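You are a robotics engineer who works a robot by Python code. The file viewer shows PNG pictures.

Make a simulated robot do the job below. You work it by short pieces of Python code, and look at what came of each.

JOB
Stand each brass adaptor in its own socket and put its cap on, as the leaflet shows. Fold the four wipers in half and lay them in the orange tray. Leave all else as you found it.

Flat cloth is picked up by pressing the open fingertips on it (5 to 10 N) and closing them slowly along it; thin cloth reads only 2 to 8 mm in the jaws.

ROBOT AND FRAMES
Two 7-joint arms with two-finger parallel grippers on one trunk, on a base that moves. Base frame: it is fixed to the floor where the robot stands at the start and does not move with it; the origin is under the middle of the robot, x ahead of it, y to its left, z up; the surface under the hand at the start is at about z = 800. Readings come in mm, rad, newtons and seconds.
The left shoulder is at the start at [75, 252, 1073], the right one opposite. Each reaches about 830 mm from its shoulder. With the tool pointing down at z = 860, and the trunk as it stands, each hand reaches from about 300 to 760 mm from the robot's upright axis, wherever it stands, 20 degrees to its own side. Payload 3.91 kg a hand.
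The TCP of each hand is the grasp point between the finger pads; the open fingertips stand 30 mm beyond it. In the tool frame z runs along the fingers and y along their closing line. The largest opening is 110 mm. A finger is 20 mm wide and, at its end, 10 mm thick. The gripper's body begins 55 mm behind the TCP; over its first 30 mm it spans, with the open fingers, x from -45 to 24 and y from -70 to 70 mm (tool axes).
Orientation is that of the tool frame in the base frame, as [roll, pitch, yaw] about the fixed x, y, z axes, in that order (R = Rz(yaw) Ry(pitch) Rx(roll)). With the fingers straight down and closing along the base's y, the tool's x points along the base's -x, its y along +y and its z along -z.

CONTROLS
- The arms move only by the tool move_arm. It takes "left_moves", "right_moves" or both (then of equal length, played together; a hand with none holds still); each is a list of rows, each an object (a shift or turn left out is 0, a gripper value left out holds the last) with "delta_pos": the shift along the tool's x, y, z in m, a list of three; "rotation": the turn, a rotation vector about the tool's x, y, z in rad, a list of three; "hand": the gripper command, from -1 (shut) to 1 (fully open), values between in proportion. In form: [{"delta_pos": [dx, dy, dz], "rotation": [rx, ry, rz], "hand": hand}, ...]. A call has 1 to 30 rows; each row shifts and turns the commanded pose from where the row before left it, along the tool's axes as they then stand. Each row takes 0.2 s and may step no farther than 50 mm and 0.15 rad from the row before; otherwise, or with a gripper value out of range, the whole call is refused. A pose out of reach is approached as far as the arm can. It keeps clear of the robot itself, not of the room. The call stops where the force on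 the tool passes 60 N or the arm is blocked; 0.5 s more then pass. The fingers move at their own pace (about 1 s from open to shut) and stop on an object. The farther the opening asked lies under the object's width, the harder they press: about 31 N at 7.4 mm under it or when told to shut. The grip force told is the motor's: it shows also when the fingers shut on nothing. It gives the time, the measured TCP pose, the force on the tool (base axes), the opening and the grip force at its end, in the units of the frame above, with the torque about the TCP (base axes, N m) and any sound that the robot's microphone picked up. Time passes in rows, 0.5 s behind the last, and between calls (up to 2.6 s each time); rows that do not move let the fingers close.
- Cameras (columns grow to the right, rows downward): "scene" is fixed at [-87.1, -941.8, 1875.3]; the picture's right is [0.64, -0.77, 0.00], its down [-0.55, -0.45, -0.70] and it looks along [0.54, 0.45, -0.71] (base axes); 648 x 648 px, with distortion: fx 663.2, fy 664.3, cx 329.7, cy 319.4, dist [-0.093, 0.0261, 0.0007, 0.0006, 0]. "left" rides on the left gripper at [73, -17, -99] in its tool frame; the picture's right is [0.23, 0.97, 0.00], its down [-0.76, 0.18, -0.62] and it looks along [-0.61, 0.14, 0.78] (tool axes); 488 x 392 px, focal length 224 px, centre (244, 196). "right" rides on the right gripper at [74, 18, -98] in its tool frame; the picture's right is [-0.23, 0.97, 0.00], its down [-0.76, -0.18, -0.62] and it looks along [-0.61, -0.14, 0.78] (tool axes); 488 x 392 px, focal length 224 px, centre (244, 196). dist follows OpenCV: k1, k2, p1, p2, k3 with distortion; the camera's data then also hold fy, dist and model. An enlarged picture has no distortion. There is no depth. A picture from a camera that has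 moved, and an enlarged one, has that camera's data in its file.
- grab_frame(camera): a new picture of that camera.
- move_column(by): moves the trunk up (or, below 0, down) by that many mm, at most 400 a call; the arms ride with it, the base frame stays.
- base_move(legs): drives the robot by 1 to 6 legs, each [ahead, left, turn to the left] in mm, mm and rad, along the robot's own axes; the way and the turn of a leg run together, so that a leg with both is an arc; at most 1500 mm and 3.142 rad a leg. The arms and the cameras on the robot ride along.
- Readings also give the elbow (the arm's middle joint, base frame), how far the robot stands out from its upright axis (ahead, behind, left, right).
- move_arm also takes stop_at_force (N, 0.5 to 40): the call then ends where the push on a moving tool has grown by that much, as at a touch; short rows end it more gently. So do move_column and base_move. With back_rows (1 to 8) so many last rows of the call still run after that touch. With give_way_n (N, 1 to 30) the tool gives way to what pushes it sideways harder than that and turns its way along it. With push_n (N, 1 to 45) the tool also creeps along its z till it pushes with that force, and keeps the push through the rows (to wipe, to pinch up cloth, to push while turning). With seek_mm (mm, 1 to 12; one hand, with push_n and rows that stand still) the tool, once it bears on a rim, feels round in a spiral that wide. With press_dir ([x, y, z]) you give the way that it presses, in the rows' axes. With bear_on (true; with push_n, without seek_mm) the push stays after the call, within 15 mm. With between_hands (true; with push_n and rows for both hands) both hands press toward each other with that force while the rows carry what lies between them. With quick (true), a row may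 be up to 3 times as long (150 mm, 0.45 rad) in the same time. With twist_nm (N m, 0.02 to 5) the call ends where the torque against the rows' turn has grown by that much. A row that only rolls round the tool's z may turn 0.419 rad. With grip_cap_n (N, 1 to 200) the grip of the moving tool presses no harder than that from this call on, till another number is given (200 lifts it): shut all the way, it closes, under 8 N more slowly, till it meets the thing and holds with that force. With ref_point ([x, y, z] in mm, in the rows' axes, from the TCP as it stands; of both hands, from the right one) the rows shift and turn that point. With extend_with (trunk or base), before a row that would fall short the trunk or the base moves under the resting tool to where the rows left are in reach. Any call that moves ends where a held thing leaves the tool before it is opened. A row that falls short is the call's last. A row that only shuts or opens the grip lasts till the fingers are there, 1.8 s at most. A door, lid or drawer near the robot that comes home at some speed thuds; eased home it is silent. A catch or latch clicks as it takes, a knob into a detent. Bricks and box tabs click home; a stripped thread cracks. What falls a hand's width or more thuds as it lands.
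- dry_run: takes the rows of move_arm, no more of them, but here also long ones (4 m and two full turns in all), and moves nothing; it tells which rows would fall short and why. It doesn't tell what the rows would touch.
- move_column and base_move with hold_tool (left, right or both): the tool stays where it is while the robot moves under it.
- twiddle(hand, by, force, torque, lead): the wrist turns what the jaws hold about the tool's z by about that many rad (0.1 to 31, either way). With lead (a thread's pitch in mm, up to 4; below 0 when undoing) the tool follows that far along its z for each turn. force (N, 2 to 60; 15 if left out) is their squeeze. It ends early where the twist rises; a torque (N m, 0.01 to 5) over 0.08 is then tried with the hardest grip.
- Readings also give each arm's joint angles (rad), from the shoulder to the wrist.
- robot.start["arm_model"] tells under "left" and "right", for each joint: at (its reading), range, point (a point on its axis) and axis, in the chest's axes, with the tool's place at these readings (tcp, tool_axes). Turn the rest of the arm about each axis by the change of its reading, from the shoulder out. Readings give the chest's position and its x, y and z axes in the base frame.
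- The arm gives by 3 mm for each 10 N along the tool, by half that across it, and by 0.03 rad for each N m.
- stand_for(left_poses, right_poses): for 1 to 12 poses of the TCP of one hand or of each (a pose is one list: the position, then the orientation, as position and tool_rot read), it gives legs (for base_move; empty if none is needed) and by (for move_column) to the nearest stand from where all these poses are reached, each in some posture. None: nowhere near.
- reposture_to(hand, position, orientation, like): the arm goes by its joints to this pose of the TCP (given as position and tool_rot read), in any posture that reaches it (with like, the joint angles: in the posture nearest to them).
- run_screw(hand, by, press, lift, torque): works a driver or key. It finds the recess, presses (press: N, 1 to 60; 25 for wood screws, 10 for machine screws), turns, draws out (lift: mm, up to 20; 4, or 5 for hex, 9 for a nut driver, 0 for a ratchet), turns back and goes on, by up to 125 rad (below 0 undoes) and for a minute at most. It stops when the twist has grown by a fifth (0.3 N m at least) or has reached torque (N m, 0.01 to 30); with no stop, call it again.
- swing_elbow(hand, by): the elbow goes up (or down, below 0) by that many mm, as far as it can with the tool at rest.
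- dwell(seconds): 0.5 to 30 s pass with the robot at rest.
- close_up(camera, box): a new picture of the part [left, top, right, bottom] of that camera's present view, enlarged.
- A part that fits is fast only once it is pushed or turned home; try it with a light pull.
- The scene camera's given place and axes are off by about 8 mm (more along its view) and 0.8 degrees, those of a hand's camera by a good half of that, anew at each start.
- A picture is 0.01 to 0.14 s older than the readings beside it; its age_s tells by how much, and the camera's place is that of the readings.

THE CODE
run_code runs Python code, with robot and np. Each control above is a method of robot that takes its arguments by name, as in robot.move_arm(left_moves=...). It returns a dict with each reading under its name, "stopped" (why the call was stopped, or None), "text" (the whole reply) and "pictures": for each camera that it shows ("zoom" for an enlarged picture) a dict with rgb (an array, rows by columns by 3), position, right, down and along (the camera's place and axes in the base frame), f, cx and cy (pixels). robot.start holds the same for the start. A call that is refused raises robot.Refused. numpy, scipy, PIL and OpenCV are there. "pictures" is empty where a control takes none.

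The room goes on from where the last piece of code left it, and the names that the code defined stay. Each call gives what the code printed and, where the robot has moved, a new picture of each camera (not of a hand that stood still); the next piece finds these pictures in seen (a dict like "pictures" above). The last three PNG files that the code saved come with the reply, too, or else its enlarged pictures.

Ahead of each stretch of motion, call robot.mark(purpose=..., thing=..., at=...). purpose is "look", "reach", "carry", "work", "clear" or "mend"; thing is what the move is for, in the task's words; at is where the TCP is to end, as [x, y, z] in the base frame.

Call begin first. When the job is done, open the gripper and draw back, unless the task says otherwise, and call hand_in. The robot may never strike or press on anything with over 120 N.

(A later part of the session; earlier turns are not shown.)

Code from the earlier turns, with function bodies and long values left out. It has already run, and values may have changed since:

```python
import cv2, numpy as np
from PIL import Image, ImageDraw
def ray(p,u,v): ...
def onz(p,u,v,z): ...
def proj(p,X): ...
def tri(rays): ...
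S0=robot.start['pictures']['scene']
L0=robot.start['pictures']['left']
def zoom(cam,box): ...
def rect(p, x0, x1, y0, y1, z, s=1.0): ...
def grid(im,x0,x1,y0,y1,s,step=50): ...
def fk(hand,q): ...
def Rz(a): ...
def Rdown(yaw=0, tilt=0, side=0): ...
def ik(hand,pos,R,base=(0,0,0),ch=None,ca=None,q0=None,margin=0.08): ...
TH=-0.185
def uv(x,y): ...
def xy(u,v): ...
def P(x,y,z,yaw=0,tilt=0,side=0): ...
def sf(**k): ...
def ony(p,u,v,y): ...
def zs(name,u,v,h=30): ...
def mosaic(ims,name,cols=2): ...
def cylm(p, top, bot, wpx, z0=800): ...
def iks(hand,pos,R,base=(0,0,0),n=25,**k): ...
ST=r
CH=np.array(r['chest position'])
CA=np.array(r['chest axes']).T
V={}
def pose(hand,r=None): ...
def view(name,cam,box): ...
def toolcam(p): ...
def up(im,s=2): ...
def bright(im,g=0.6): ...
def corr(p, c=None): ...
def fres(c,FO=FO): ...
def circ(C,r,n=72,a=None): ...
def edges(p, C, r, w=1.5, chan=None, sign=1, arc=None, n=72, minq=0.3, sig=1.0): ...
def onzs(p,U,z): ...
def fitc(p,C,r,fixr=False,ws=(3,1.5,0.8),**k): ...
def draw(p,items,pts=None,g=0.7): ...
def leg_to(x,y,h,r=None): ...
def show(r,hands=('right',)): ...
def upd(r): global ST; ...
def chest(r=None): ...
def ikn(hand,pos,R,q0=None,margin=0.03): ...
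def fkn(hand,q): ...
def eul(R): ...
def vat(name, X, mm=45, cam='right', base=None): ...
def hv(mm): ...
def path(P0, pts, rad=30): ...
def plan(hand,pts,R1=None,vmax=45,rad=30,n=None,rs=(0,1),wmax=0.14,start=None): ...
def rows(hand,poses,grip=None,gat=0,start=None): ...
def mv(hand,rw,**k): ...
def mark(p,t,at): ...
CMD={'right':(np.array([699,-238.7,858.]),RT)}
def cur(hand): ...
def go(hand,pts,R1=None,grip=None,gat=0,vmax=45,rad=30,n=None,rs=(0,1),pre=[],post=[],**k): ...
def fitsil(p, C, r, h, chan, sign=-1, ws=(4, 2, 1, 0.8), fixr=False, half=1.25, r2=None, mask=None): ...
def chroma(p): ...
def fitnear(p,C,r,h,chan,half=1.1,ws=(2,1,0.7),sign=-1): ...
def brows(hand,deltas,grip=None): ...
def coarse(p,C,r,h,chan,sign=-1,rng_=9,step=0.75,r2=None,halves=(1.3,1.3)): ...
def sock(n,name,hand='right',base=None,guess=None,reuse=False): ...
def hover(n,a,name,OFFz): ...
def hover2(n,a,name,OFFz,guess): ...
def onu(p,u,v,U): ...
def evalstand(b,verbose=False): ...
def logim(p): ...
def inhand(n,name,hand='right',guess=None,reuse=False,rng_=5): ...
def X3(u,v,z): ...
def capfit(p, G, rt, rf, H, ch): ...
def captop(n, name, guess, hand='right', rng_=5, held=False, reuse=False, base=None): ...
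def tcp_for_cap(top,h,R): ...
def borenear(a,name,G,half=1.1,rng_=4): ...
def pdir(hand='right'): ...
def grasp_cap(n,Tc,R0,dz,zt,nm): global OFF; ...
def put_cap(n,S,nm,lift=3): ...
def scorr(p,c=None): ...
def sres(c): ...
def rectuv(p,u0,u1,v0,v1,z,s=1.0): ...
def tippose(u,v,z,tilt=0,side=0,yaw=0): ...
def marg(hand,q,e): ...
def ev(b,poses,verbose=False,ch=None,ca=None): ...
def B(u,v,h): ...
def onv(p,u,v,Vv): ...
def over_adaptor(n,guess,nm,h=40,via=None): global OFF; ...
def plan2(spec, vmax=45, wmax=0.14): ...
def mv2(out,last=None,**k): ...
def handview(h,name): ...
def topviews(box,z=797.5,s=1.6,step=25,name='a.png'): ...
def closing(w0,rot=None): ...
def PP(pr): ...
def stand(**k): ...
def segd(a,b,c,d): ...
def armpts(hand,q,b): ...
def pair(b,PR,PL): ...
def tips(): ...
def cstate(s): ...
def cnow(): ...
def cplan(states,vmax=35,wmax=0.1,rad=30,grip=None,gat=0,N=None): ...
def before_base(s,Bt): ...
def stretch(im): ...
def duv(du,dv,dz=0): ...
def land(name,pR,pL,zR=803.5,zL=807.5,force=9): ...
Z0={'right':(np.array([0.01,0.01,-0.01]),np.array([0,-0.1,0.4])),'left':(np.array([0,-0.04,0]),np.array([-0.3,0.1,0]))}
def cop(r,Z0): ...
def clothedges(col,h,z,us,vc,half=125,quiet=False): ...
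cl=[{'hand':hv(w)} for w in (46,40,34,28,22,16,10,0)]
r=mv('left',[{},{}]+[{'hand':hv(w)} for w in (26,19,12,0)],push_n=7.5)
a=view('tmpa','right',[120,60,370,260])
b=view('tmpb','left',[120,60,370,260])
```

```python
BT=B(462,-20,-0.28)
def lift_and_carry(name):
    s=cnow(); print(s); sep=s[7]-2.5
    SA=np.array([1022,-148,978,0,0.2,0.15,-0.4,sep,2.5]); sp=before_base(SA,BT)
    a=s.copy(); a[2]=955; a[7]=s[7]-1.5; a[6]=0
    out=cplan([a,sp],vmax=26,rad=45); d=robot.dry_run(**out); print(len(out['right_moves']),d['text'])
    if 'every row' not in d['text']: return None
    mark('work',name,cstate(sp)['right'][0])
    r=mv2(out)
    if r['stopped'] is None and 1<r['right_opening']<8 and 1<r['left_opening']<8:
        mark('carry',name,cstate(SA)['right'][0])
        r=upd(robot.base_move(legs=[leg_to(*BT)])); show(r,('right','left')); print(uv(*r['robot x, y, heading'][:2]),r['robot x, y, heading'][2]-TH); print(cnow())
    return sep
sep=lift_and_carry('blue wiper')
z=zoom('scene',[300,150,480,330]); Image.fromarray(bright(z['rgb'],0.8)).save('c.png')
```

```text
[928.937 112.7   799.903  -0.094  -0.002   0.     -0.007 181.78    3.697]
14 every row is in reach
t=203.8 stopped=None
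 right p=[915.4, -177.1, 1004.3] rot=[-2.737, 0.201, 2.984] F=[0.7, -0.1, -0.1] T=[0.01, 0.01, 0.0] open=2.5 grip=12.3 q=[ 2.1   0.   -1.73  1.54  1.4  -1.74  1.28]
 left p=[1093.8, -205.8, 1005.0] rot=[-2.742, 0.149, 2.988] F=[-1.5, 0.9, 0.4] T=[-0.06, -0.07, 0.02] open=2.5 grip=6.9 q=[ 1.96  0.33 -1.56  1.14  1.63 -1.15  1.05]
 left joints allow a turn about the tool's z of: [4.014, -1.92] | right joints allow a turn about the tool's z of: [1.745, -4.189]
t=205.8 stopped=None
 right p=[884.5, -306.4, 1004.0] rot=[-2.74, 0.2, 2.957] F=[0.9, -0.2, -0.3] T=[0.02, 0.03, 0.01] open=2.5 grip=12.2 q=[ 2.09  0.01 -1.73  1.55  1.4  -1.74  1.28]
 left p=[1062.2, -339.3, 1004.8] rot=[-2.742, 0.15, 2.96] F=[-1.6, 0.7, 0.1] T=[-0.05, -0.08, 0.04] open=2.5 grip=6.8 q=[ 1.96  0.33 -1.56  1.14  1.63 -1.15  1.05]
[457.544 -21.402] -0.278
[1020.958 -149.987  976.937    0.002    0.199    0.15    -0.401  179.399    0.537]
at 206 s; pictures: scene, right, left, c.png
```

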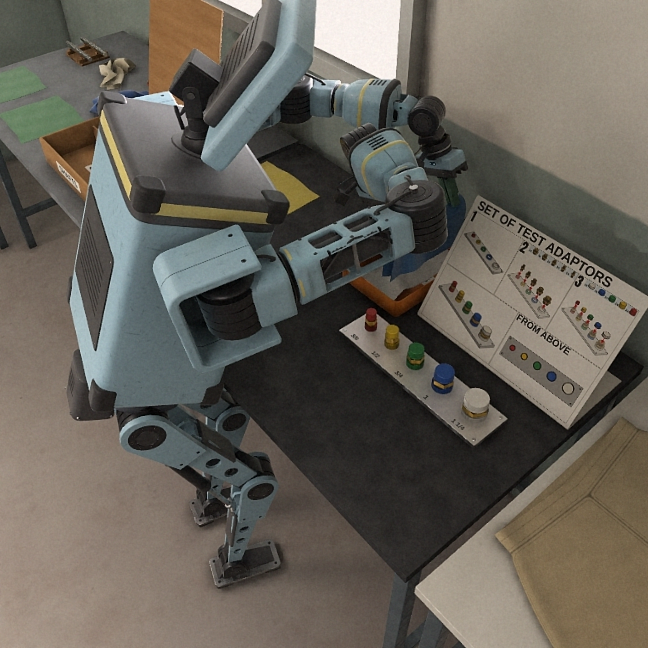

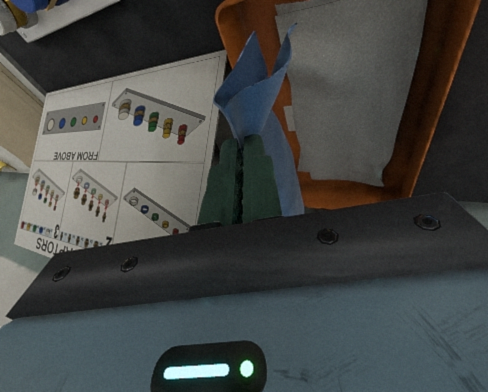

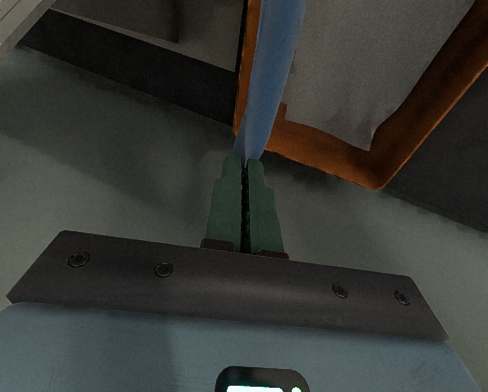

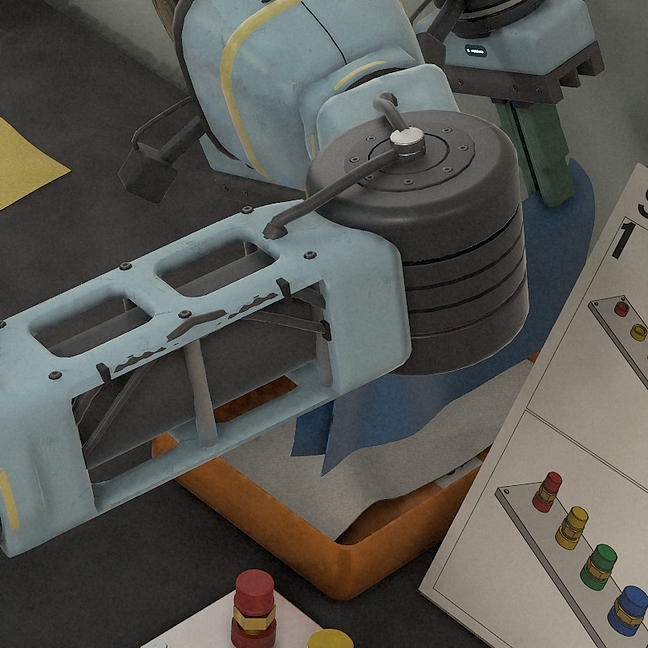

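```python
pr_=handview('right','r51')
for a,b in (((322,474),(254,32)),((292,456),(296,23))):
    X,e=tri([ray(scorr(z),*a),ray(pr_,*b)]); print('corner',uv(*X[:2]),X[2],e)
a=view('tmpa','right',[190,0,350,170]); b=view('tmpb','left',[170,0,370,180]); mosaic([up(bright(a['rgb']),1.3),up(bright(b['rgb']),1.3)],'a.png')
```

```text
corner [ 897.931 -168.952] 873.049046219179 [0.7999961744866759, 0.7999961744868584]
corner [ 901.521 -137.521] 864.635052028784 [0.4218088943192886, 0.421808894319228]
at 208 s; pictures: a.png
```

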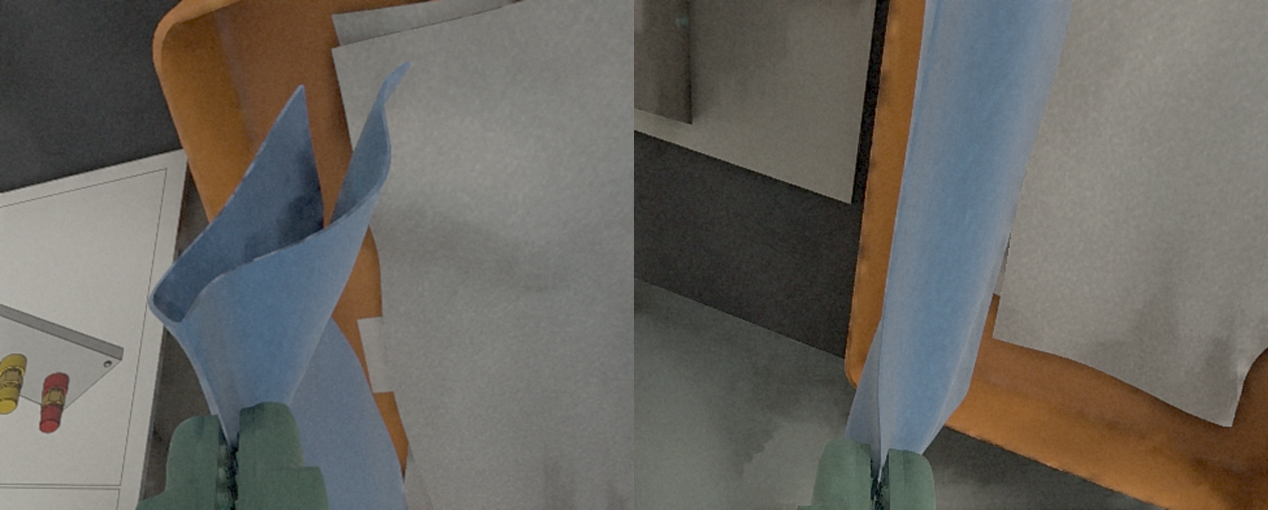

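```python
def lay(name,zt,zend,sep,vend=-68,uc=1025):
    S1=[uc,-175,955,0,0.2,0.15,-0.43,sep-0.5,2.5]; S2=[uc,-195,zt+5,0,0.2,0.15,-0.45,sep-0.5,2.5]
    S3=[uc,-158,zt-14,0,0.2,0.15,-0.43,sep,2.5]; S4=[uc,vend,zend,0,0.2,0.15,-0.35,sep,3]
    out=cplan([S1,S2,S3,S4],vmax=13,rad=12); d=robot.dry_run(**out); print(len(out['right_moves']),d['text'])
    if 'every row' not in d['text']: return
    mark('carry',name,cstate(S4)['right'][0])
    r=mv2(out); print(cnow())
    z=zoom('scene',[330,180,480,330]); Image.fromarray(bright(z['rgb'],0.8)).save('c.png')
    topviews((850,1220,-270,30),z=806,s=1.7,step=50,name='b.png')
lay('blue wiper',916,822,179)
```

```text
20 every row is in reach
t=212.5 stopped=None
 right p=[903.7, -227.3, 850.1] rot=[-2.785, 0.204, 2.96] F=[0.3, -0.3, 0.1] T=[0.04, 0.04, 0.01] open=2.5 grip=11.6 q=[ 1.8  -0.25 -1.89  1.22  1.22 -1.54  1.31]
 left p=[1081.0, -260.5, 852.4] rot=[-2.787, 0.148, 2.952] F=[-1.3, 0.8, 0.4] T=[-0.08, -0.14, 0.05] open=2.5 grip=6.8 q=[ 1.72  0.48 -1.62  1.18  1.52 -0.96  0.94]
 left joints allow a turn about the tool's z of: [3.84, -1.92] | right joints allow a turn about the tool's z of: [1.745, -2.967]
[1025.197  -67.643  822.57    -0.       0.205    0.146   -0.356  178.751    2.004]
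at 212 s; pictures: scene, right, left, c.png, b.png
```

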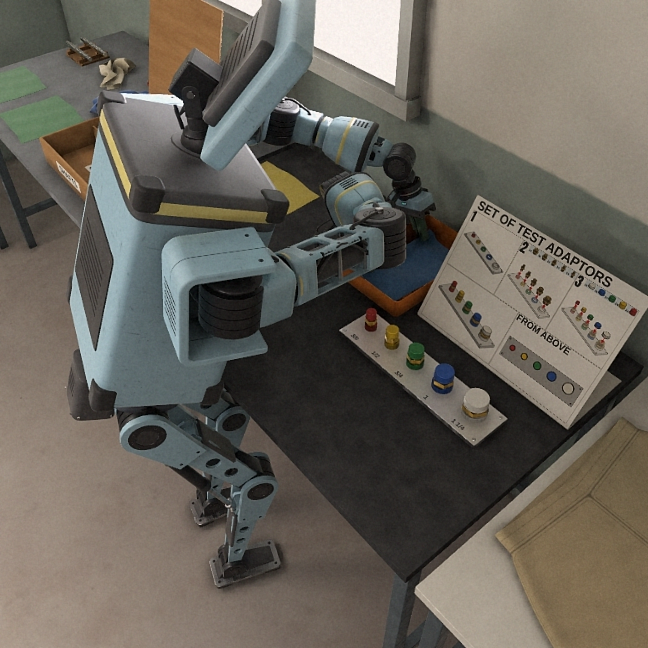

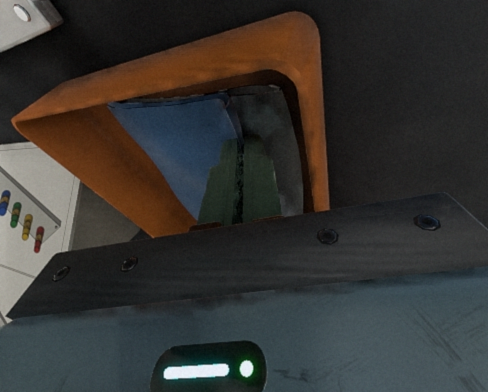

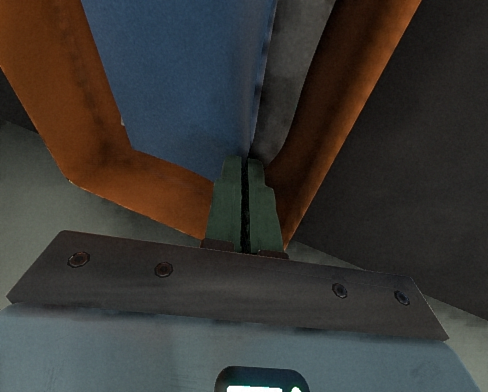

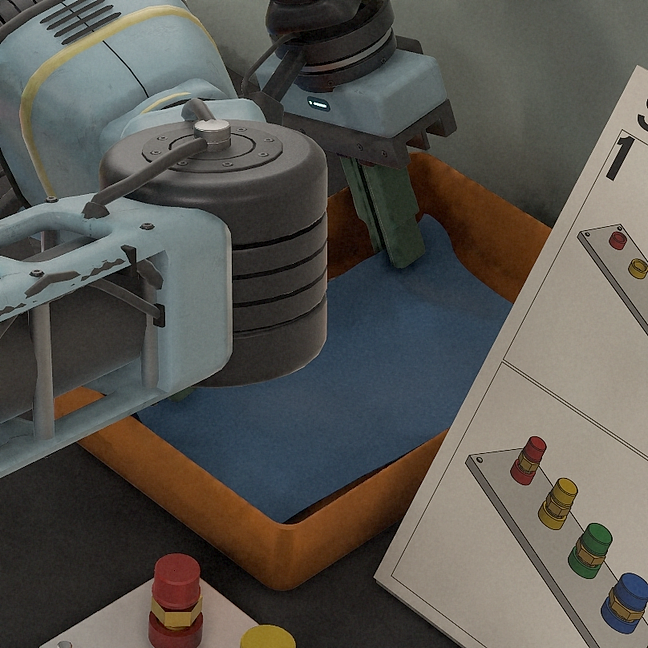

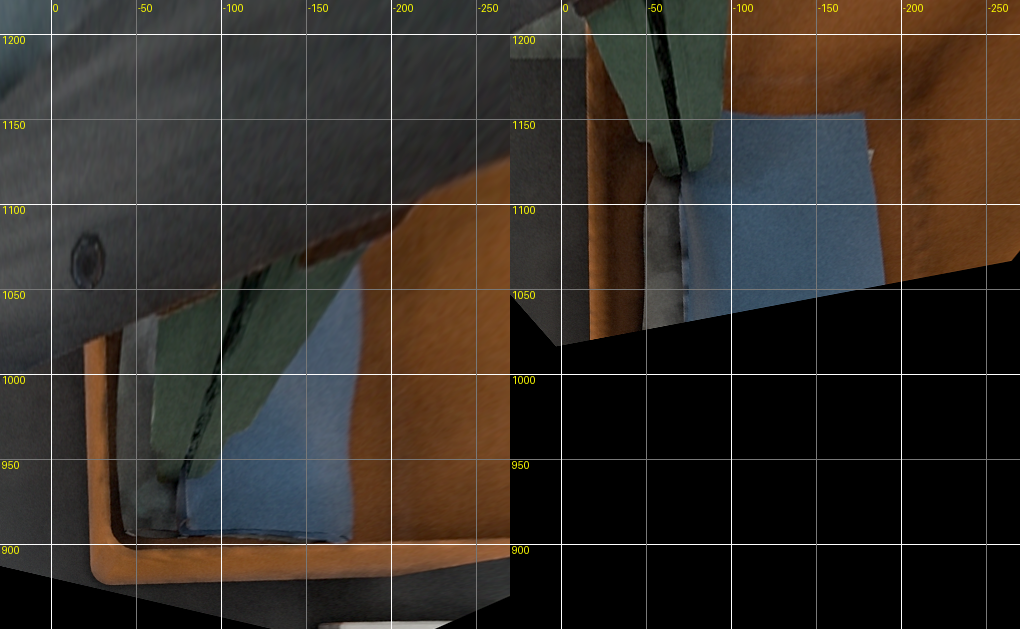

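```python
def release(name):
    b=np.array([1000,-45,940,0,0.05,0.05,-0.05,180,3])
    mark('clear',name,cstate(b)['right'][0])
    r=mv2({'right_moves':[{'hand':hv(15)}],'left_moves':[{'hand':hv(15)}]})
    s=cnow(); a=s.copy(); a[1]+=12; a[2]+=48; a[0]-=5
    r=mv2(cplan([a,b],vmax=30,rad=25,grip=52,gat=4))
    z=zoom('scene',[330,180,480,330]); Image.fromarray(bright(z['rgb'],0.8)).save('c.png')
    topviews((850,1220,-270,30),z=806,s=1.7,step=50,name='b.png')
    a=view('tmpa','right',[120,30,300,175]); b=view('tmpb','left',[120,30,290,166]); mosaic([up(stretch(a['rgb']),1.4),up(stretch(b['rgb']),1.4)],'a.png')
release('blue wiper')
print(stand(right_poses=[PP(tippose(838,397,800))],left_poses=[PP(tippose(1018,397,800))]))
print(stand(right_poses=[PP(tippose(549,393,800))],left_poses=[PP(tippose(729,383,800))]))
p=corr(V['l1b']); pL=corr(dict(L0,cam='left',T=pose('left',robot.start)))
print('leg foot',uv(*onz(pL,296,100,0)[:2]),uv(*onz(pL,311,107,0)[:2]))
```

```text
t=213.0 stopped=None
 right p=[903.4, -227.3, 849.5] rot=[-2.787, 0.204, 2.96] F=[-0.1, -0.1, 0.1] T=[0.02, 0.03, 0.01] open=15.4 grip=0.1 q=[ 1.8  -0.26 -1.89  1.22  1.22 -1.54  1.31]
 left p=[1080.9, -260.5, 852.4] rot=[-2.787, 0.149, 2.962] F=[-0.7, 0.7, 0.2] T=[-0.07, -0.1, 0.02] open=14.4 grip=0.1 q=[ 1.72  0.48 -1.62  1.18  1.51 -0.96  0.96]
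 left_mean force: [-0.73, 0.77, 0.17] | right_mean force: [-0.01, -0.1, 0.05] | left joints allow a turn about the tool's z of: [3.84, -1.92] | right joints allow a turn about the tool's z of: [1.745, -2.967]
t=215.1 stopped=None
 right p=[885.6, -210.2, 970.3] rot=[-3.095, 0.047, 2.955] F=[-0.1, 0.1, 0.0] T=[0.01, 0.01, -0.01] open=52.4 grip=0.0 q=[ 1.91 -0.08 -1.57  1.43  1.46 -1.59  1.23]
 left p=[1061.9, -243.9, 974.1] rot=[-3.098, 0.051, 2.953] F=[0.1, -0.2, 0.1] T=[0.04, 0.01, 0.0] open=52.4 grip=0.1 q=[ 1.98  0.41 -1.67  1.23  1.6  -1.44  1.09]
 left joints allow a turn about the tool's z of: [4.014, -1.92] | right joints allow a turn about the tool's z of: [1.745, -4.189]
None
(array([179., 370.]), -0.28, 0.0)
leg foot [514.928 500.055] [514.851 586.856]
at 215 s; pictures: scene, right, left, c.png, b.png, a.png
```

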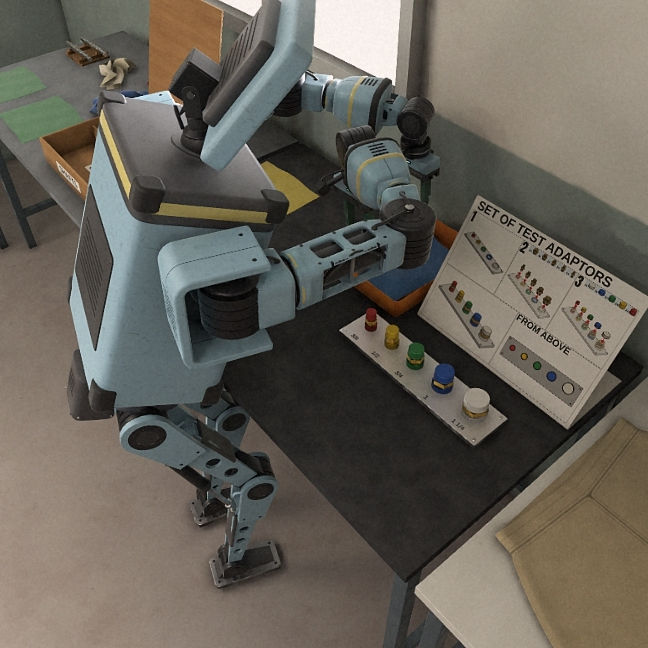

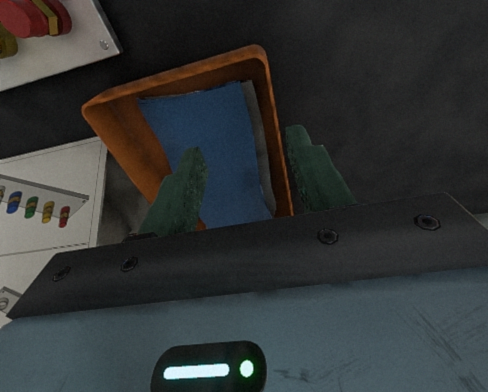

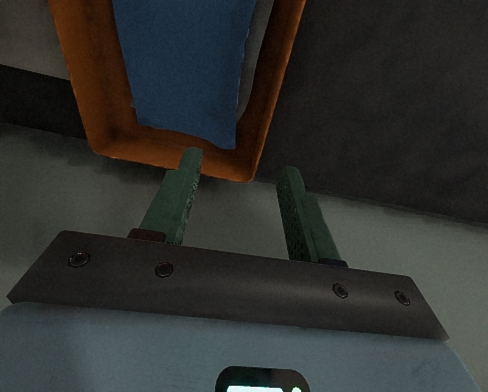

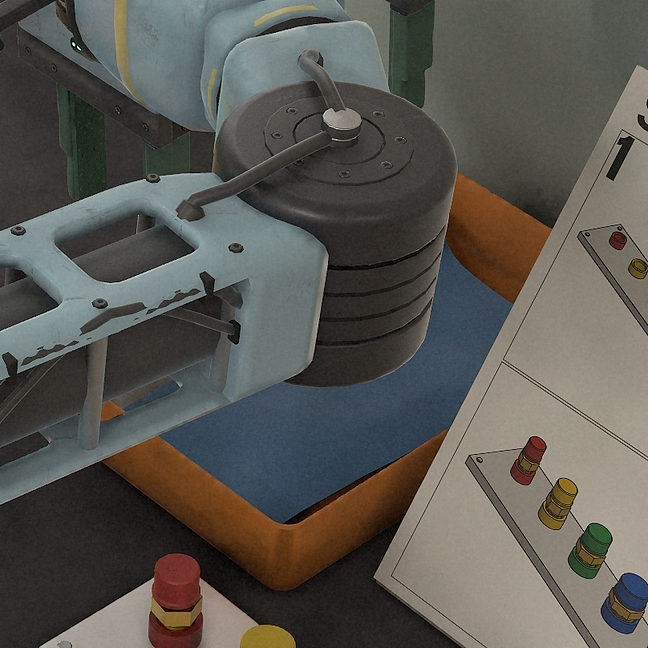

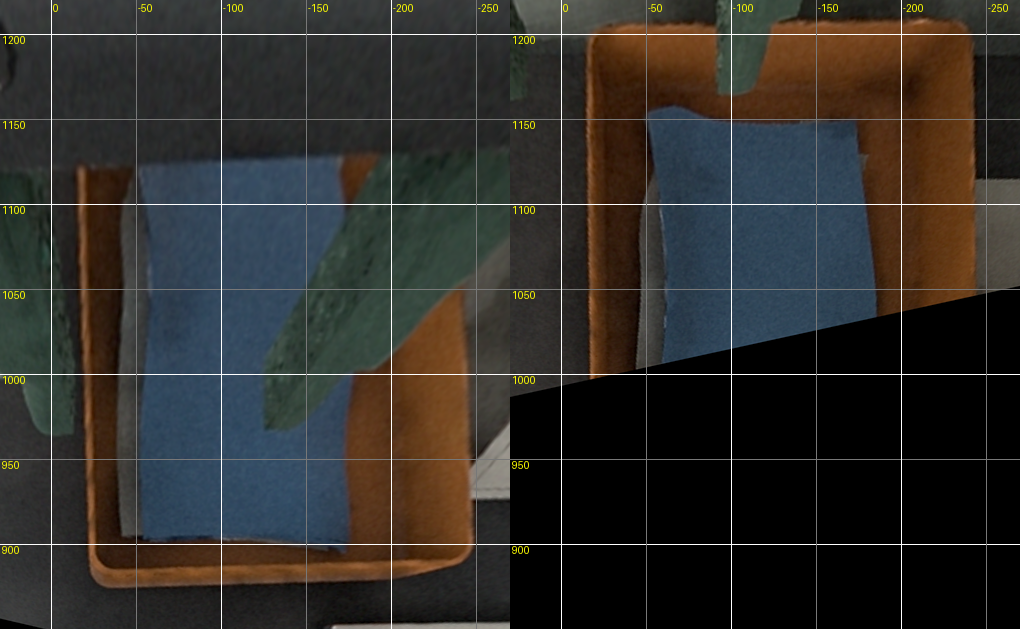

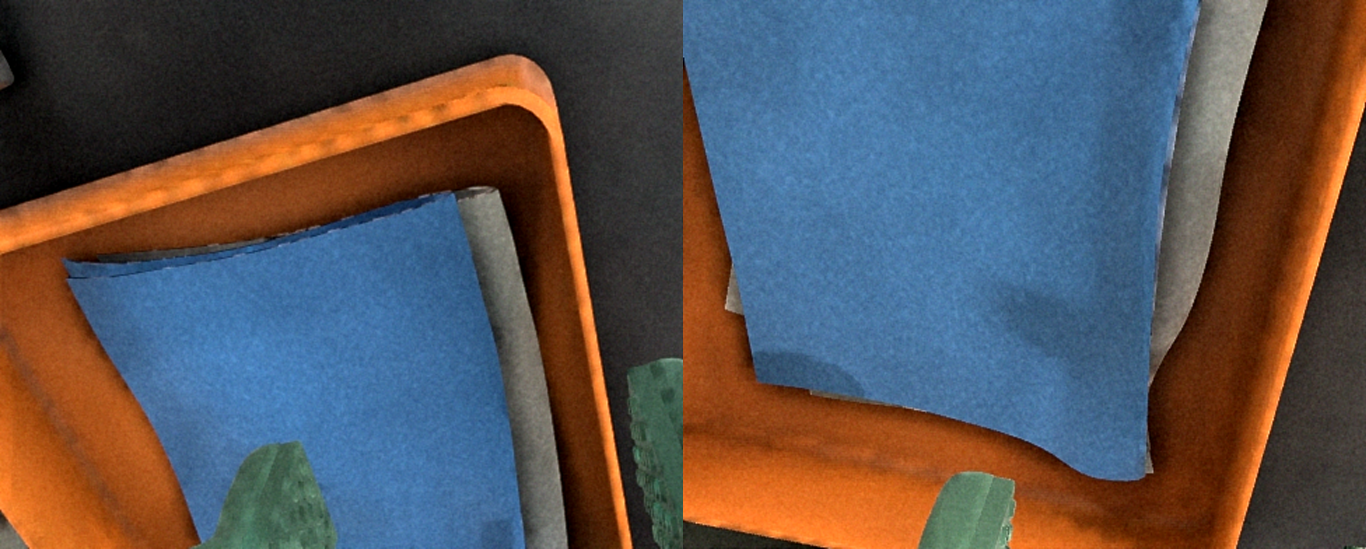

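```python
for v_ in (220,260,290,330):
    for tl in (0.2,0.3):
        print(v_,tl,stand(right_poses=[PP(tippose(1090,v_-250,900,tl,0))],left_poses=[PP(tippose(1090,v_+250,900,tl,0))]))
for tr,tl in ((0.2,0),(0.3,0.1),(0.2,0.2)):
    print(tr,tl,stand(right_poses=[PP(tippose(838,397,800,tr))],left_poses=[PP(tippose(1018,397,800,tl))]))
print(stand(right_poses=[PP(tippose(838,397,800))]),stand(left_poses=[PP(tippose(1018,397,800))]))
zl=zoom('scene',[150,400,350,600]); p=scorr(zl); bx,by,bh=ST['robot x, y, heading']; im=bright(p['rgb'],0.8).copy()
def bp(x,y,z): return Rz(bh)@np.array([x,y,z])+[bx,by,0]
for y in (-200,-150,-100,-50,0,50,100,150,200):
    pts=proj(p,[bp(-150,y,5),bp(150,y,5)]); cv2.line(im,tuple(pts[0].astype(int)),tuple(pts[1].astype(int)),(255,255,0) if y%100==0 else (255,0,0),1)
for x in (-150,-100,-50,0,50,100,150):
    pts=proj(p,[bp(x,-200,5),bp(x,200,5)]); cv2.line(im,tuple(pts[0].astype(int)),tuple(pts[1].astype(int)),(255,255,0) if x%100==0 else (255,0,0),1)
Image.fromarray(up(im,1.4)).save('a.png')
for b in [B(u_,v_,h) for u_ in (450,470) for v_ in (260,285) for h in (-0.12,-0.05,0.03)]:
    print(uv(*b[:2]).round(),round(b[2]-TH,2),pair(b,tippose(838,397,800),tippose(1018,397,800)))
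```

```text
220 0.2 (array([478.,  51.]), -0.02, 0.0)
220 0.3 (array([478.,  51.]), -0.02, 0.0)
260 0.2 (array([478.,  51.]), -0.02, 0.0)
260 0.3 (array([478.,  51.]), -0.02, 0.0)
290 0.2 (array([478.,  51.]), -0.02, 0.0)
290 0.3 (array([427., 143.]), -0.02, -100.0)
330 0.2 (array([427., 143.]), -0.02, -100.0)
330 0.3 (array([427., 143.]), -0.02, -100.0)
0.2 0 None
0.3 0.1 (array([427., 143.]), 0.25, 0.0)
0.2 0.2 (array([427., 143.]), 0.25, 0.0)
(array([354., 164.]), 0.77, 0.0) (array([458., -21.]), -0.28, 0.0)
[450. 260.] -0.12 (np.float64(0.09), 145)
[450. 260.] -0.05 (np.float64(0.17), 140)
[450. 260.] 0.03 (np.float64(0.26), 132)
[450. 285.] -0.12 (np.float64(0.17), 148)
[450. 285.] -0.05 (np.float64(0.25), 142)
[450. 285.] 0.03 (np.float64(0.25), 134)
[470. 260.] -0.12 (np.float64(0.1), 151)
[470. 260.] -0.05 (np.float64(0.18), 146)
[470. 260.] 0.03 (np.float64(0.27), 140)
[470. 285.] -0.12 (np.float64(0.18), 154)
[470. 285.] -0.05 (np.float64(0.26), 149)
[470. 285.] 0.03 (np.float64(0.29), 143)
at 215 s; pictures: scene, a.png
```

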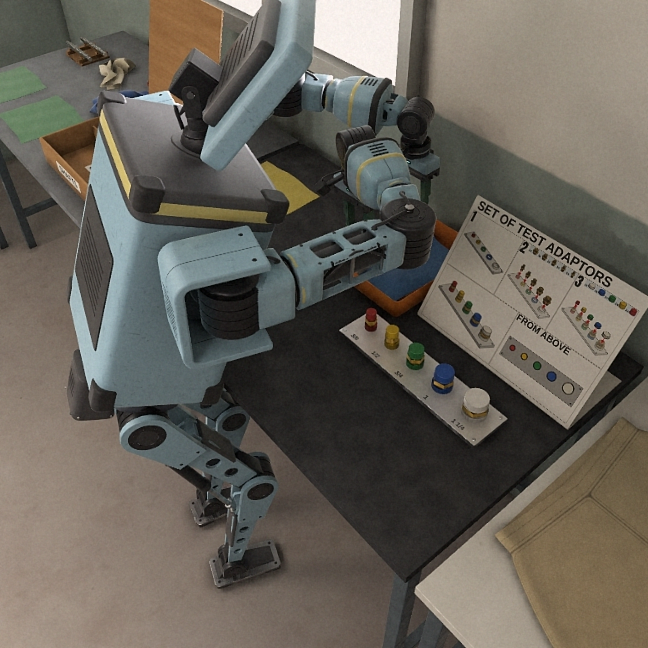

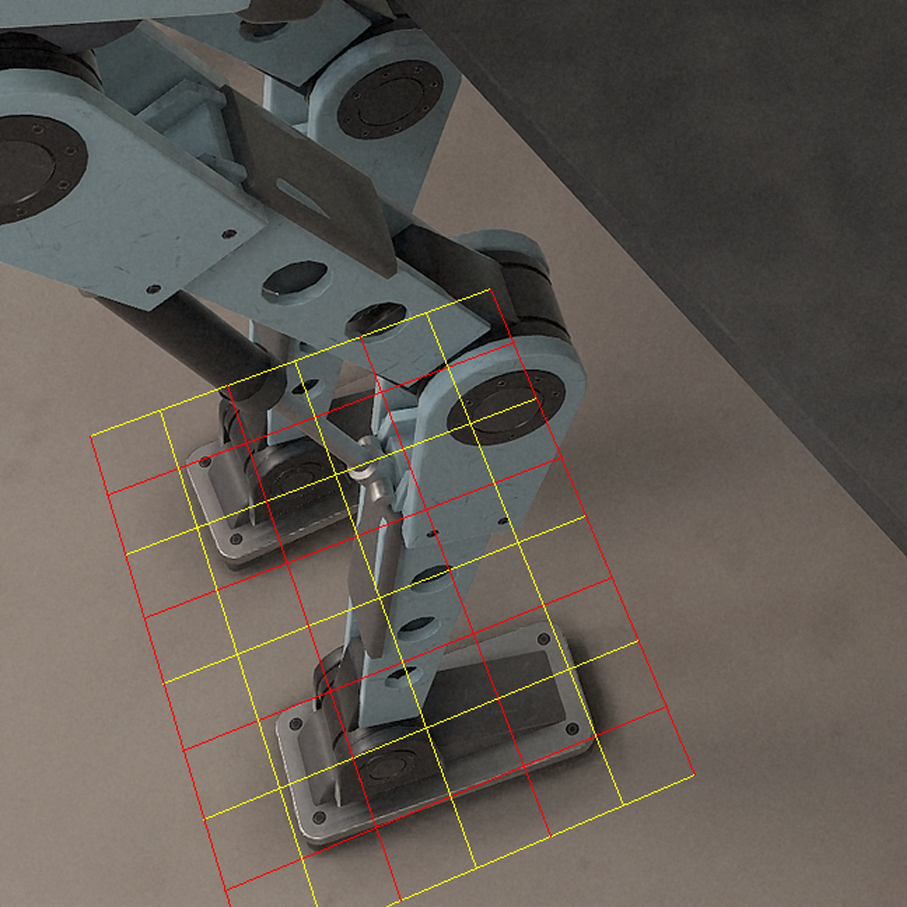

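```python
p=corr(V['l14']); q=scorr(S0)
for nm,a,b in (('hinge right',(222,200),(213,143)),):
    X,e=tri([ray(p,*a),ray(q,*b)]); print(nm,uv(*X[:2]),X[2],e)
for px in ((213,143),(223,12),(213,168),(150,0)):
    print(px,[ (uv(*onv(q,*px,v_)[:2])[0].round(),onv(q,*px,v_)[2].round()) for v_ in (570,590)])
print([uv(*onz(p,*px,890)[:2]).round() for px in ((222,200),(386,32),(484,185))],uv(*onz(q,213,168,797)[:2]))
for (ur,vr,ul,vl,z_) in ((950,330,900,700,1100),(900,420,800,750,1100),(1000,250,850,800,1150),(1020,200,900,750,1150),(850,450,750,800,1050)):
    print(ur,vr,stand(right_poses=[PP(tippose(ur,vr,900,0,0,0.3))],left_poses=[PP(tippose(ul,vl,z_,0,0))]))
b=B(465,265,-0.04)
for s_ in ([928,397,800,0,0,0,0,180,3],[928,397,955,0,0,0,0,180,3]):
    c=cstate(s_)
    for h in ('right','left'):
        q_,e,el=ik(h,*c[h],base=b,ch=CH,ca=CA,q0=np.array([1.85,0.3,-1.6,1.4,1.4,-1.3,1.2])); print(h,q_.round(2),round(e,1),uv(*el[:2]).round(),el[2].round())
```

```text
hinge right [905.785 583.4  ] 885.3886683997697 [1.5914508277253008, 1.5914508277254402]
(213, 143) [(np.float64(900.0), np.float64(895.0)), (np.float64(911.0), np.float64(882.0))]
(223, 12) [(np.float64(978.0), np.float64(1247.0)), (np.float64(990.0), np.float64(1238.0))]
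(213, 168) [(np.float64(889.0), np.float64(816.0)), (np.float64(900.0), np.float64(802.0))]
(150, 0) [(np.float64(783.0), np.float64(1323.0)), (np.float64(792.0), np.float64(1316.0))]
[array([901., 581.]), array([535., 577.]), array([536., 963.])] [903.656 597.768]
950 330 (array([427., 143.]), 0.25, 0.0)
900 420 (array([323., 875.]), -0.28, -100.0)
1000 250 None
1020 200 (array([427., 143.]), -0.02, -100.0)
850 450 (array([416., 926.]), -0.02, -100.0)
right [ 1.68 -0.2  -1.76  1.38  1.31 -1.4   1.6 ] 0.0 [817.  95.] 1081.0
left [ 1.74  0.48 -1.7   1.41  1.41 -1.31  1.  ] 0.0 [834. 630.] 1106.0
right [ 1.97 -0.18 -1.58  1.51  1.57 -1.56  1.65] 0.0 [833.  88.] 1177.0
left [ 1.97  0.53 -1.58  1.53  1.58 -1.57  1.04] 0.0 [836. 646.] 1179.0
at 215 s; pictures: scene
```

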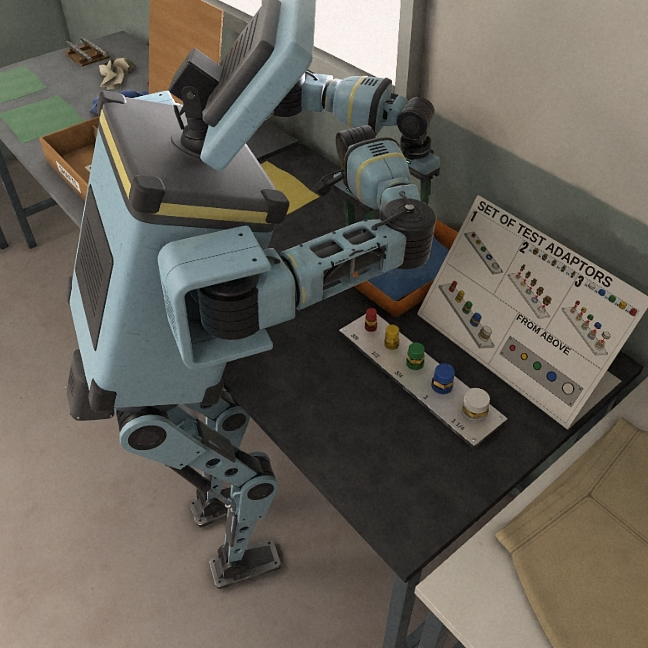

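```python
LID=np.array([X3(905+80*t,v_,885+358*t) for t in np.linspace(0,1,19) for v_ in np.linspace(578,800,12)])
def liddist(E,W,Sh):
    t=np.linspace(0,1,20)[:,None]; A=np.r_[E+(W-E)*t,Sh+(E-Sh)*t]
    return np.min(np.linalg.norm(A[:,None]-LID[None],axis=2))
def full(b,PR,PL,qL0,qR0=np.array([1.75,0.1,-1.7,1.5,1.3,-1.45,1.4])):
    qr,er,_=ik('right',*PR,base=b,ch=CH,ca=CA,q0=qR0,margin=0.02); ql,el,_=ik('left',*PL,base=b,ch=CH,ca=CA,q0=qL0,margin=0.02)
    Er,Wr,Tr=armpts('right',qr,b); El,Wl,Tl=armpts('left',ql,b); Sh=Rz(b[2])@np.array([53,252,1177])+[b[0],b[1],0]
    return round(float(marg('right',qr,er)),2),round(float(marg('left',ql,el)),2),round(min(segd(El,Wl,Er,Wr),segd(El,Wl,Wr,Tr))),round(liddist(El,Wl,Sh)),np.r_[uv(*El[:2]),El[2]].round()
qn=np.array([1.85,0.4,-1.7,1.3,1.45,-1.3,1.1]); qu=np.array([2.3,0.4,-2.3,1.3,1.9,-1.0,1.0])
for b in [(440,200,0.05),(440,200,0.15),(460,200,0.1),(460,170,0.2),(440,230,0),(460,230,0.05),(427,143,0.25)]:
    for nm,q0 in(('nat',qn),('up',qu)):
        print(b,nm,full(B(*b),tippose(838,397,800),tippose(1018,397,800),q0),full(B(*b),tippose(838,397,955),tippose(1018,397,955),q0))
```

```text
(440, 200, 0.05) nat (0.08, 0.25, 117, 99, array([ 784.,  577., 1110.])) (0.11, 0.29, 117, 107, array([ 783.,  597., 1186.]))
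(440, 200, 0.05) up (0.08, 0.25, 128, 113, array([ 802.,  547., 1182.])) (0.11, 0.29, 115, 124, array([ 780.,  569., 1272.]))
(440, 200, 0.15) nat (0.22, 0.19, 104, 114, array([ 766.,  554., 1104.])) (0.24, 0.24, 105, 119, array([ 767.,  577., 1184.]))
(440, 200, 0.15) up (0.22, 0.19, 115, 125, array([ 781.,  531., 1165.])) (0.24, 0.24, 103, 132, array([ 765.,  554., 1257.]))
(460, 200, 0.1) nat (0.16, 0.26, 121, 94, array([ 789.,  584., 1110.])) (0.18, 0.31, 120, 103, array([ 788.,  603., 1186.]))
(460, 200, 0.1) up (0.16, 0.26, 132, 109, array([ 808.,  552., 1185.])) (0.18, 0.31, 118, 121, array([ 785.,  573., 1275.]))
(460, 170, 0.2) nat (0.18, 0.21, 103, 117, array([ 764.,  551., 1106.])) (0.21, 0.26, 102, 122, array([ 764.,  572., 1184.]))
(460, 170, 0.2) up (0.18, 0.21, 116, 127, array([ 781.,  526., 1171.])) (0.21, 0.26, 101, 135, array([ 763.,  546., 1263.]))
(440, 230, 0) nat (0.13, 0.27, 128, 85, array([ 800.,  596., 1111.])) (0.15, 0.31, 127, 94, array([ 800.,  615., 1186.]))
(440, 230, 0) up (0.13, 0.27, 137, 101, array([ 818.,  562., 1187.])) (0.15, 0.31, 125, 114, array([ 795.,  585., 1277.]))
(460, 230, 0.05) nat (0.2, 0.28, 131, 80, array([ 806.,  602., 1110.])) (0.21, 0.32, 131, 90, array([ 806.,  621., 1187.]))
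(460, 230, 0.05) up (0.2, 0.28, 140, 97, array([ 824.,  567., 1190.])) (0.21, 0.32, 128, 111, array([ 801.,  590., 1280.]))
(427, 143, 0.25) nat (0.14, 0.08, 67, 153, array([ 731.,  480., 1099.])) (0.18, 0.15, 67, 150, array([ 731.,  511., 1180.]))
(427, 143, 0.25) up (0.14, 0.08, 80, 157, array([ 741.,  468., 1136.])) (0.18, 0.15, 67, 155, array([ 731.,  501., 1224.]))
at 215 s; pictures: none, as the robot has not moved
```

```python
LEAF=np.array([X3(927+145*t,v_,797+268*t) for t in np.linspace(0,1,16) for v_ in np.linspace(-655,-238,22)])
def cd(E,W,Sh,Pts):
    t=np.linspace(0,1,20)[:,None]; A=np.r_[E+(W-E)*t,Sh+(E-Sh)*t]; return round(np.min(np.linalg.norm(A[:,None]-Pts[None],axis=2)))
def full2(b,PR,PL):
    qr,er,_=ik('right',*PR,base=b,ch=CH,ca=CA,q0=np.array([1.85,0.45,-1.7,1.3,1.45,-1.3,1.1]),margin=0.02); ql,el,_=ik('left',*PL,base=b,ch=CH,ca=CA,q0=np.array([1.8,0.1,-1.7,1.6,1.3,-1.45,1.4]),margin=0.02)
    Er,Wr,Tr=armpts('right',qr,b); El,Wl,Tl=armpts('left',ql,b); S_=lambda y:Rz(b[2])@np.array([53,y,1177])+[b[0],b[1],0]
    return round(float(marg('right',qr,er)),2),round(float(marg('left',ql,el)),2),'mutual',round(min(segd(El,Wl,Er,Wr),segd(Er,Wr,Wl,Tl))),'lid',cd(El,Wl,S_(252),LID),'leaf',cd(Er,Wr,S_(-252),LEAF)
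for b in [(440,240,0.3),(440,240,0.2),(420,260,0.25),(440,200,0.35)]:
    print(b,full2(B(*b),tippose(1018,397,800),tippose(838,397,800)),full2(B(*b),tippose(1018,397,955),tippose(838,397,955)))
for b in [(460,v_,h) for v_ in (-20,20,60) for h in (0.1,0.2,0.3)]:
    print(b,full2(B(*b),tippose(1115,-195,925,0.15,-0.45),tippose(935,-195,925,0.2,-0.45)),full2(B(*b),tippose(1115,-68,825,0.15,-0.35),tippose(935,-68,825,0.2,-0.35)))
```

```text
(440, 240, 0.3) (0.12, 0.43, 'mutual', 156, 'lid', 174, 'leaf', 427) (0.18, 0.42, 'mutual', 162, 'lid', 195, 'leaf', 421)
(440, 240, 0.2) (0.0, 0.46, 'mutual', 137, 'lid', 165, 'leaf', 477) (0.1, 0.42, 'mutual', 150, 'lid', 187, 'leaf', 454)
(420, 260, 0.25) (0.06, 0.41, 'mutual', 142, 'lid', 173, 'leaf', 465) (0.13, 0.42, 'mutual', 151, 'lid', 193, 'leaf', 452)
(440, 200, 0.35) (0.06, 0.42, 'mutual', 153, 'lid', 184, 'leaf', 435) (0.14, 0.42, 'mutual', 161, 'lid', 205, 'leaf', 423)
(460, -20, 0.1) (0.22, 0.28, 'mutual', 132, 'lid', 404, 'leaf', 118) (0.06, 0.38, 'mutual', 128, 'lid', 315, 'leaf', 176)
(460, -20, 0.2) (0.28, 0.15, 'mutual', 143, 'lid', 422, 'leaf', 113) (0.15, 0.35, 'mutual', 147, 'lid', 334, 'leaf', 153)
(460, -20, 0.3) (0.32, 0.02, 'mutual', 150, 'lid', 444, 'leaf', 109) (0.21, 0.31, 'mutual', 159, 'lid', 356, 'leaf', 135)
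(460, 20, 0.1) (0.25, 0.15, 'mutual', 129, 'lid', 409, 'leaf', 121) (0.12, 0.35, 'mutual', 135, 'lid', 312, 'leaf', 170)
(460, 20, 0.2) (0.3, 0.02, 'mutual', 139, 'lid', 428, 'leaf', 116) (0.19, 0.31, 'mutual', 149, 'lid', 331, 'leaf', 152)
(460, 20, 0.3) (0.34, -0.26, 'mutual', 173, 'lid', 408, 'leaf', 112) (0.25, 0.21, 'mutual', 159, 'lid', 354, 'leaf', 137)
(460, 60, 0.1) (0.26, 0.0, 'mutual', 126, 'lid', 416, 'leaf', 124) (0.16, 0.31, 'mutual', 136, 'lid', 311, 'leaf', 170)
(460, 60, 0.2) (0.31, -0.28, 'mutual', 162, 'lid', 392, 'leaf', 120) (0.23, 0.22, 'mutual', 149, 'lid', 332, 'leaf', 155)
(460, 60, 0.3) (0.35, -0.56, 'mutual', 193, 'lid', 374, 'leaf', 116) (0.28, 0.09, 'mutual', 158, 'lid', 356, 'leaf', 142)
at 215 s; pictures: none, as the robot has not moved
```

```python
BP=B(270,320,0.0)
SP_=np.array([639,387,895,-0.06,0,0,-0.008,180,3.5]); sp=before_base(SP_,BP); print(sp)
out=cplan([sp],vmax=35); d=robot.dry_run(**out); print(d['text'])
if 'every row' in d['text']:
    mark('reach','pink wiper',cstate(SP_)['right'][0])
    r=mv2(out)
    r=upd(robot.base_move(legs=[leg_to(*BP)])); show(r,('right','left')); print(uv(*r['robot x, y, heading'][:2]),r['robot x, y, heading'][2]-TH); print(tips())
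    clothedges((1,-.5,0),'right',798,[525,549,580,610,639],392); clothedges((1,-.5,0),'left',801,[660,700,729,745],381)
    topviews((470,800,210,570),z=799,step=50)
```

```text
[830.782 -58.338 895.     -0.338   0.      0.     -0.008 180.      3.5  ]
every row is in reach
t=217.1 stopped=None
 right p=[727.7, -165.3, 925.0] rot=[-3.136, 0.005, 2.621] F=[0.0, -0.2, -0.1] T=[0.03, 0.01, 0.01] open=52.4 grip=0.0 q=[ 1.8  -0.01 -1.66  1.99  1.39 -1.57  2.06]
 left p=[883.8, -254.2, 927.4] rot=[-3.135, -0.002, 2.619] F=[-0.1, 0.3, 0.3] T=[-0.03, -0.01, 0.01] open=52.4 grip=0.1 q=[ 1.96  0.4  -1.74  1.77  1.53 -1.4   1.32]
 left joints allow a turn about the tool's z of: [4.189, -1.745] | right joints allow a turn about the tool's z of: [1.047, -5.061]
t=220.5 stopped=None
 right p=[610.1, 280.3, 925.2] rot=[-3.137, 0.003, 2.897] F=[0.0, 0.0, 0.0] T=[0.0, 0.0, 0.0] open=52.4 grip=0.1 q=[ 1.8  -0.01 -1.65  1.98  1.39 -1.57  2.06]
 left p=[784.3, 236.7, 927.8] rot=[-3.133, -0.003, 2.896] F=[0.0, 0.0, 0.0] T=[0.0, -0.01, 0.0] open=52.4 grip=0.0 q=[ 1.96  0.4  -1.74  1.77  1.53 -1.4   1.32]
[269.048 314.456] 0.0010000000000000009
{'right': array([548.211, 387.6  , 895.2  ]), 'left': array([727.271, 376.678, 897.801])}
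right
[[525.  517.8 269.8 393.8 248. ]
 [549.  515.2 268.8 392.  246.5]
 [580.  514.2 264.8 389.5 249.5]
 [610.  513.2 259.8 386.5 253.5]
 [639.  511.2 280.2 395.8 231. ]]
left
[[660.  505.8 252.8 379.2 253. ]
 [700.  501.2 253.2 377.2 248. ]
 [729.  500.2 253.8 377.  246.5]
 [745.  501.2 253.2 377.2 248. ]]
at 220 s; pictures: scene, right, left, a.png
```

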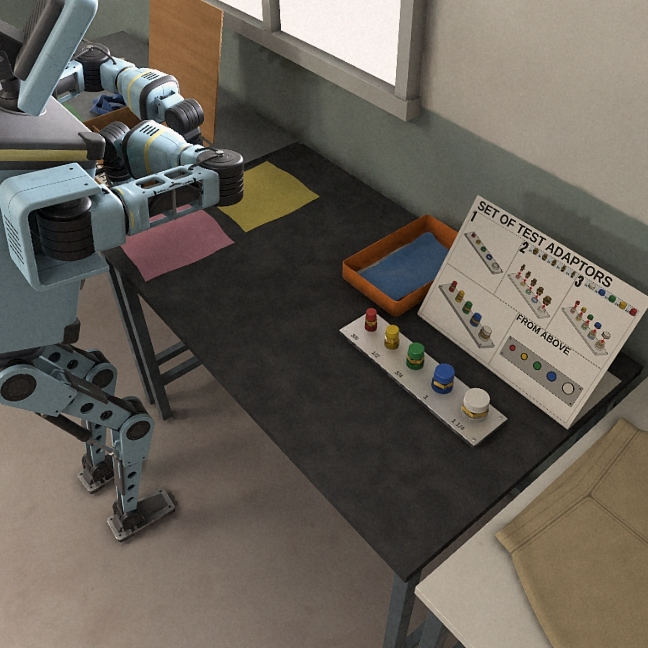

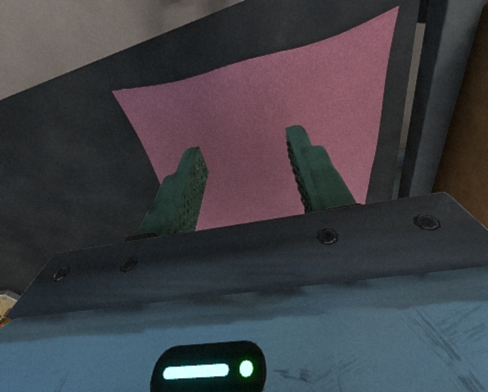

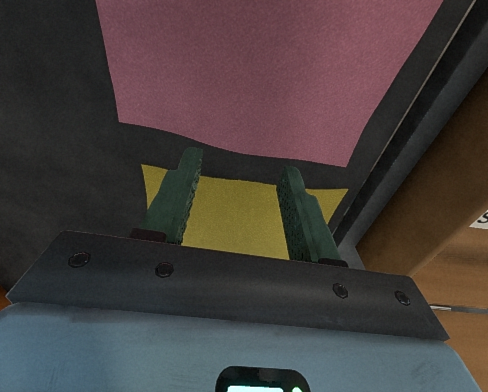

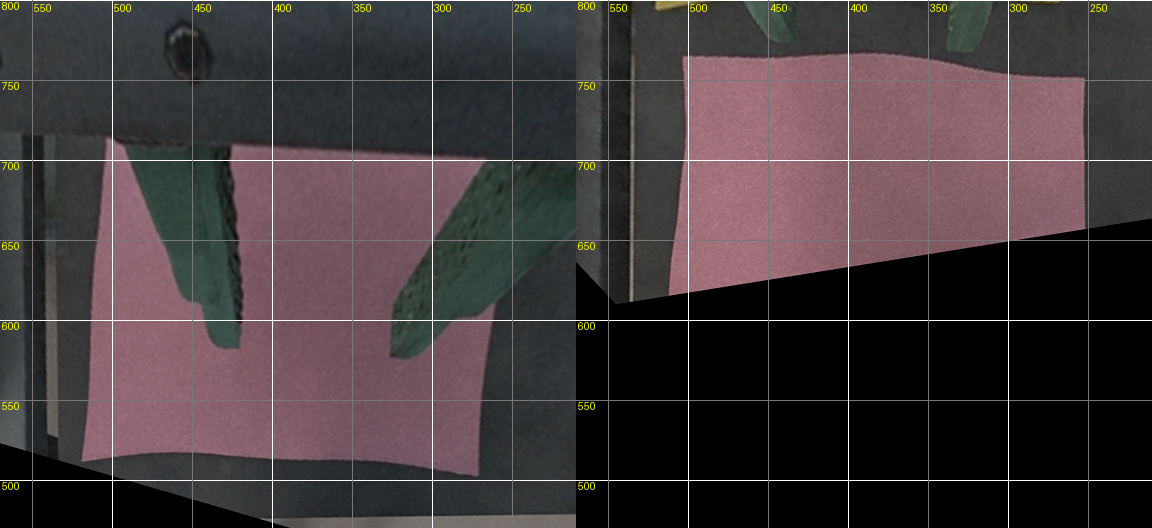

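```python
def land(name,pts,ang,roll,zs,force=8):
    CMD['left']=CMD['right']=None; spec={}
    for h in pts:
        a=tippose(*pts[h],zs[h],0,-roll[h],ang); spec[h]=dict(pts=[a[0]+[0,0,25],a[0]],R=a[1],rad=20)
    out,last=plan2(spec,vmax=24)
    mark('reach',name,spec['right']['pts'][-1]-[0,0,4])
    r=mv2(out,last); Z0={h:(np.array(r[h+'_torque']),np.array(r[h+'_ft_force'])) for h in('right','left')}
    r=mv2({'right_moves':[{}]*5,'left_moves':[{}]*5},push_n=force)
    lev=cop(r,Z0); print(tips()); return Z0,lev
print(eul(Rdown(TH,0,-0.011)))
Z0,lev=land('pink wiper',{'right':(549,392),'left':(729,377)},-0.083,{'right':0.012,'left':0.005},{'right':803.5,'left':807.5})
```

```text
[-3.130592653589793, 0.0, 2.9565926535897935]
t=222.0 stopped=None
 right p=[611.2, 285.4, 833.2] rot=[-3.126, -0.002, 2.873] F=[0.3, 0.1, 0.1] T=[0.0, 0.06, 0.01] open=52.4 grip=0.1 q=[ 1.65 -0.03 -1.81  1.86  1.22 -1.46  2.03]
 left p=[785.4, 237.1, 837.8] rot=[-3.136, 0.002, 2.873] F=[-0.2, -0.2, 0.0] T=[0.03, -0.03, 0.01] open=52.4 grip=0.1 q=[ 1.81  0.36 -1.83  1.67  1.39 -1.27  1.28]
 left joints allow a turn about the tool's z of: [4.189, -1.745] | right joints allow a turn about the tool's z of: [1.222, -5.061]
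t=223.2 stopped=None
 right p=[611.2, 285.4, 829.5] rot=[-3.131, 0.0, 2.871] F=[0.6, -2.2, 8.3] T=[0.12, -0.05, -0.01] open=52.2 grip=0.0 q=[ 1.65 -0.03 -1.82  1.86  1.21 -1.45  2.02]
 left p=[785.6, 237.0, 833.8] rot=[-3.136, 0.004, 2.875] F=[-0.2, 2.4, 10.2] T=[0.04, 0.01, 0.0] open=52.4 grip=0.1 q=[ 1.8   0.36 -1.83  1.66  1.38 -1.26  1.27]
 left_mean force: [-0.29, 1.28, 5.99] | right_mean force: [0.25, -1.6, 5.66] | left joints allow a turn about the tool's z of: [4.189, -1.745] | right joints allow a turn about the tool's z of: [1.396, -5.061]
right F [-0.904 -2.223 -8.177] CoP y mm 25.9
left F [  0.644   2.451 -10.217] CoP y mm -7.3
{'right': array([548.245, 392.642, 799.502]), 'left': array([728.705, 377.287, 803.801])}
at 223 s; pictures: scene, right, left
```

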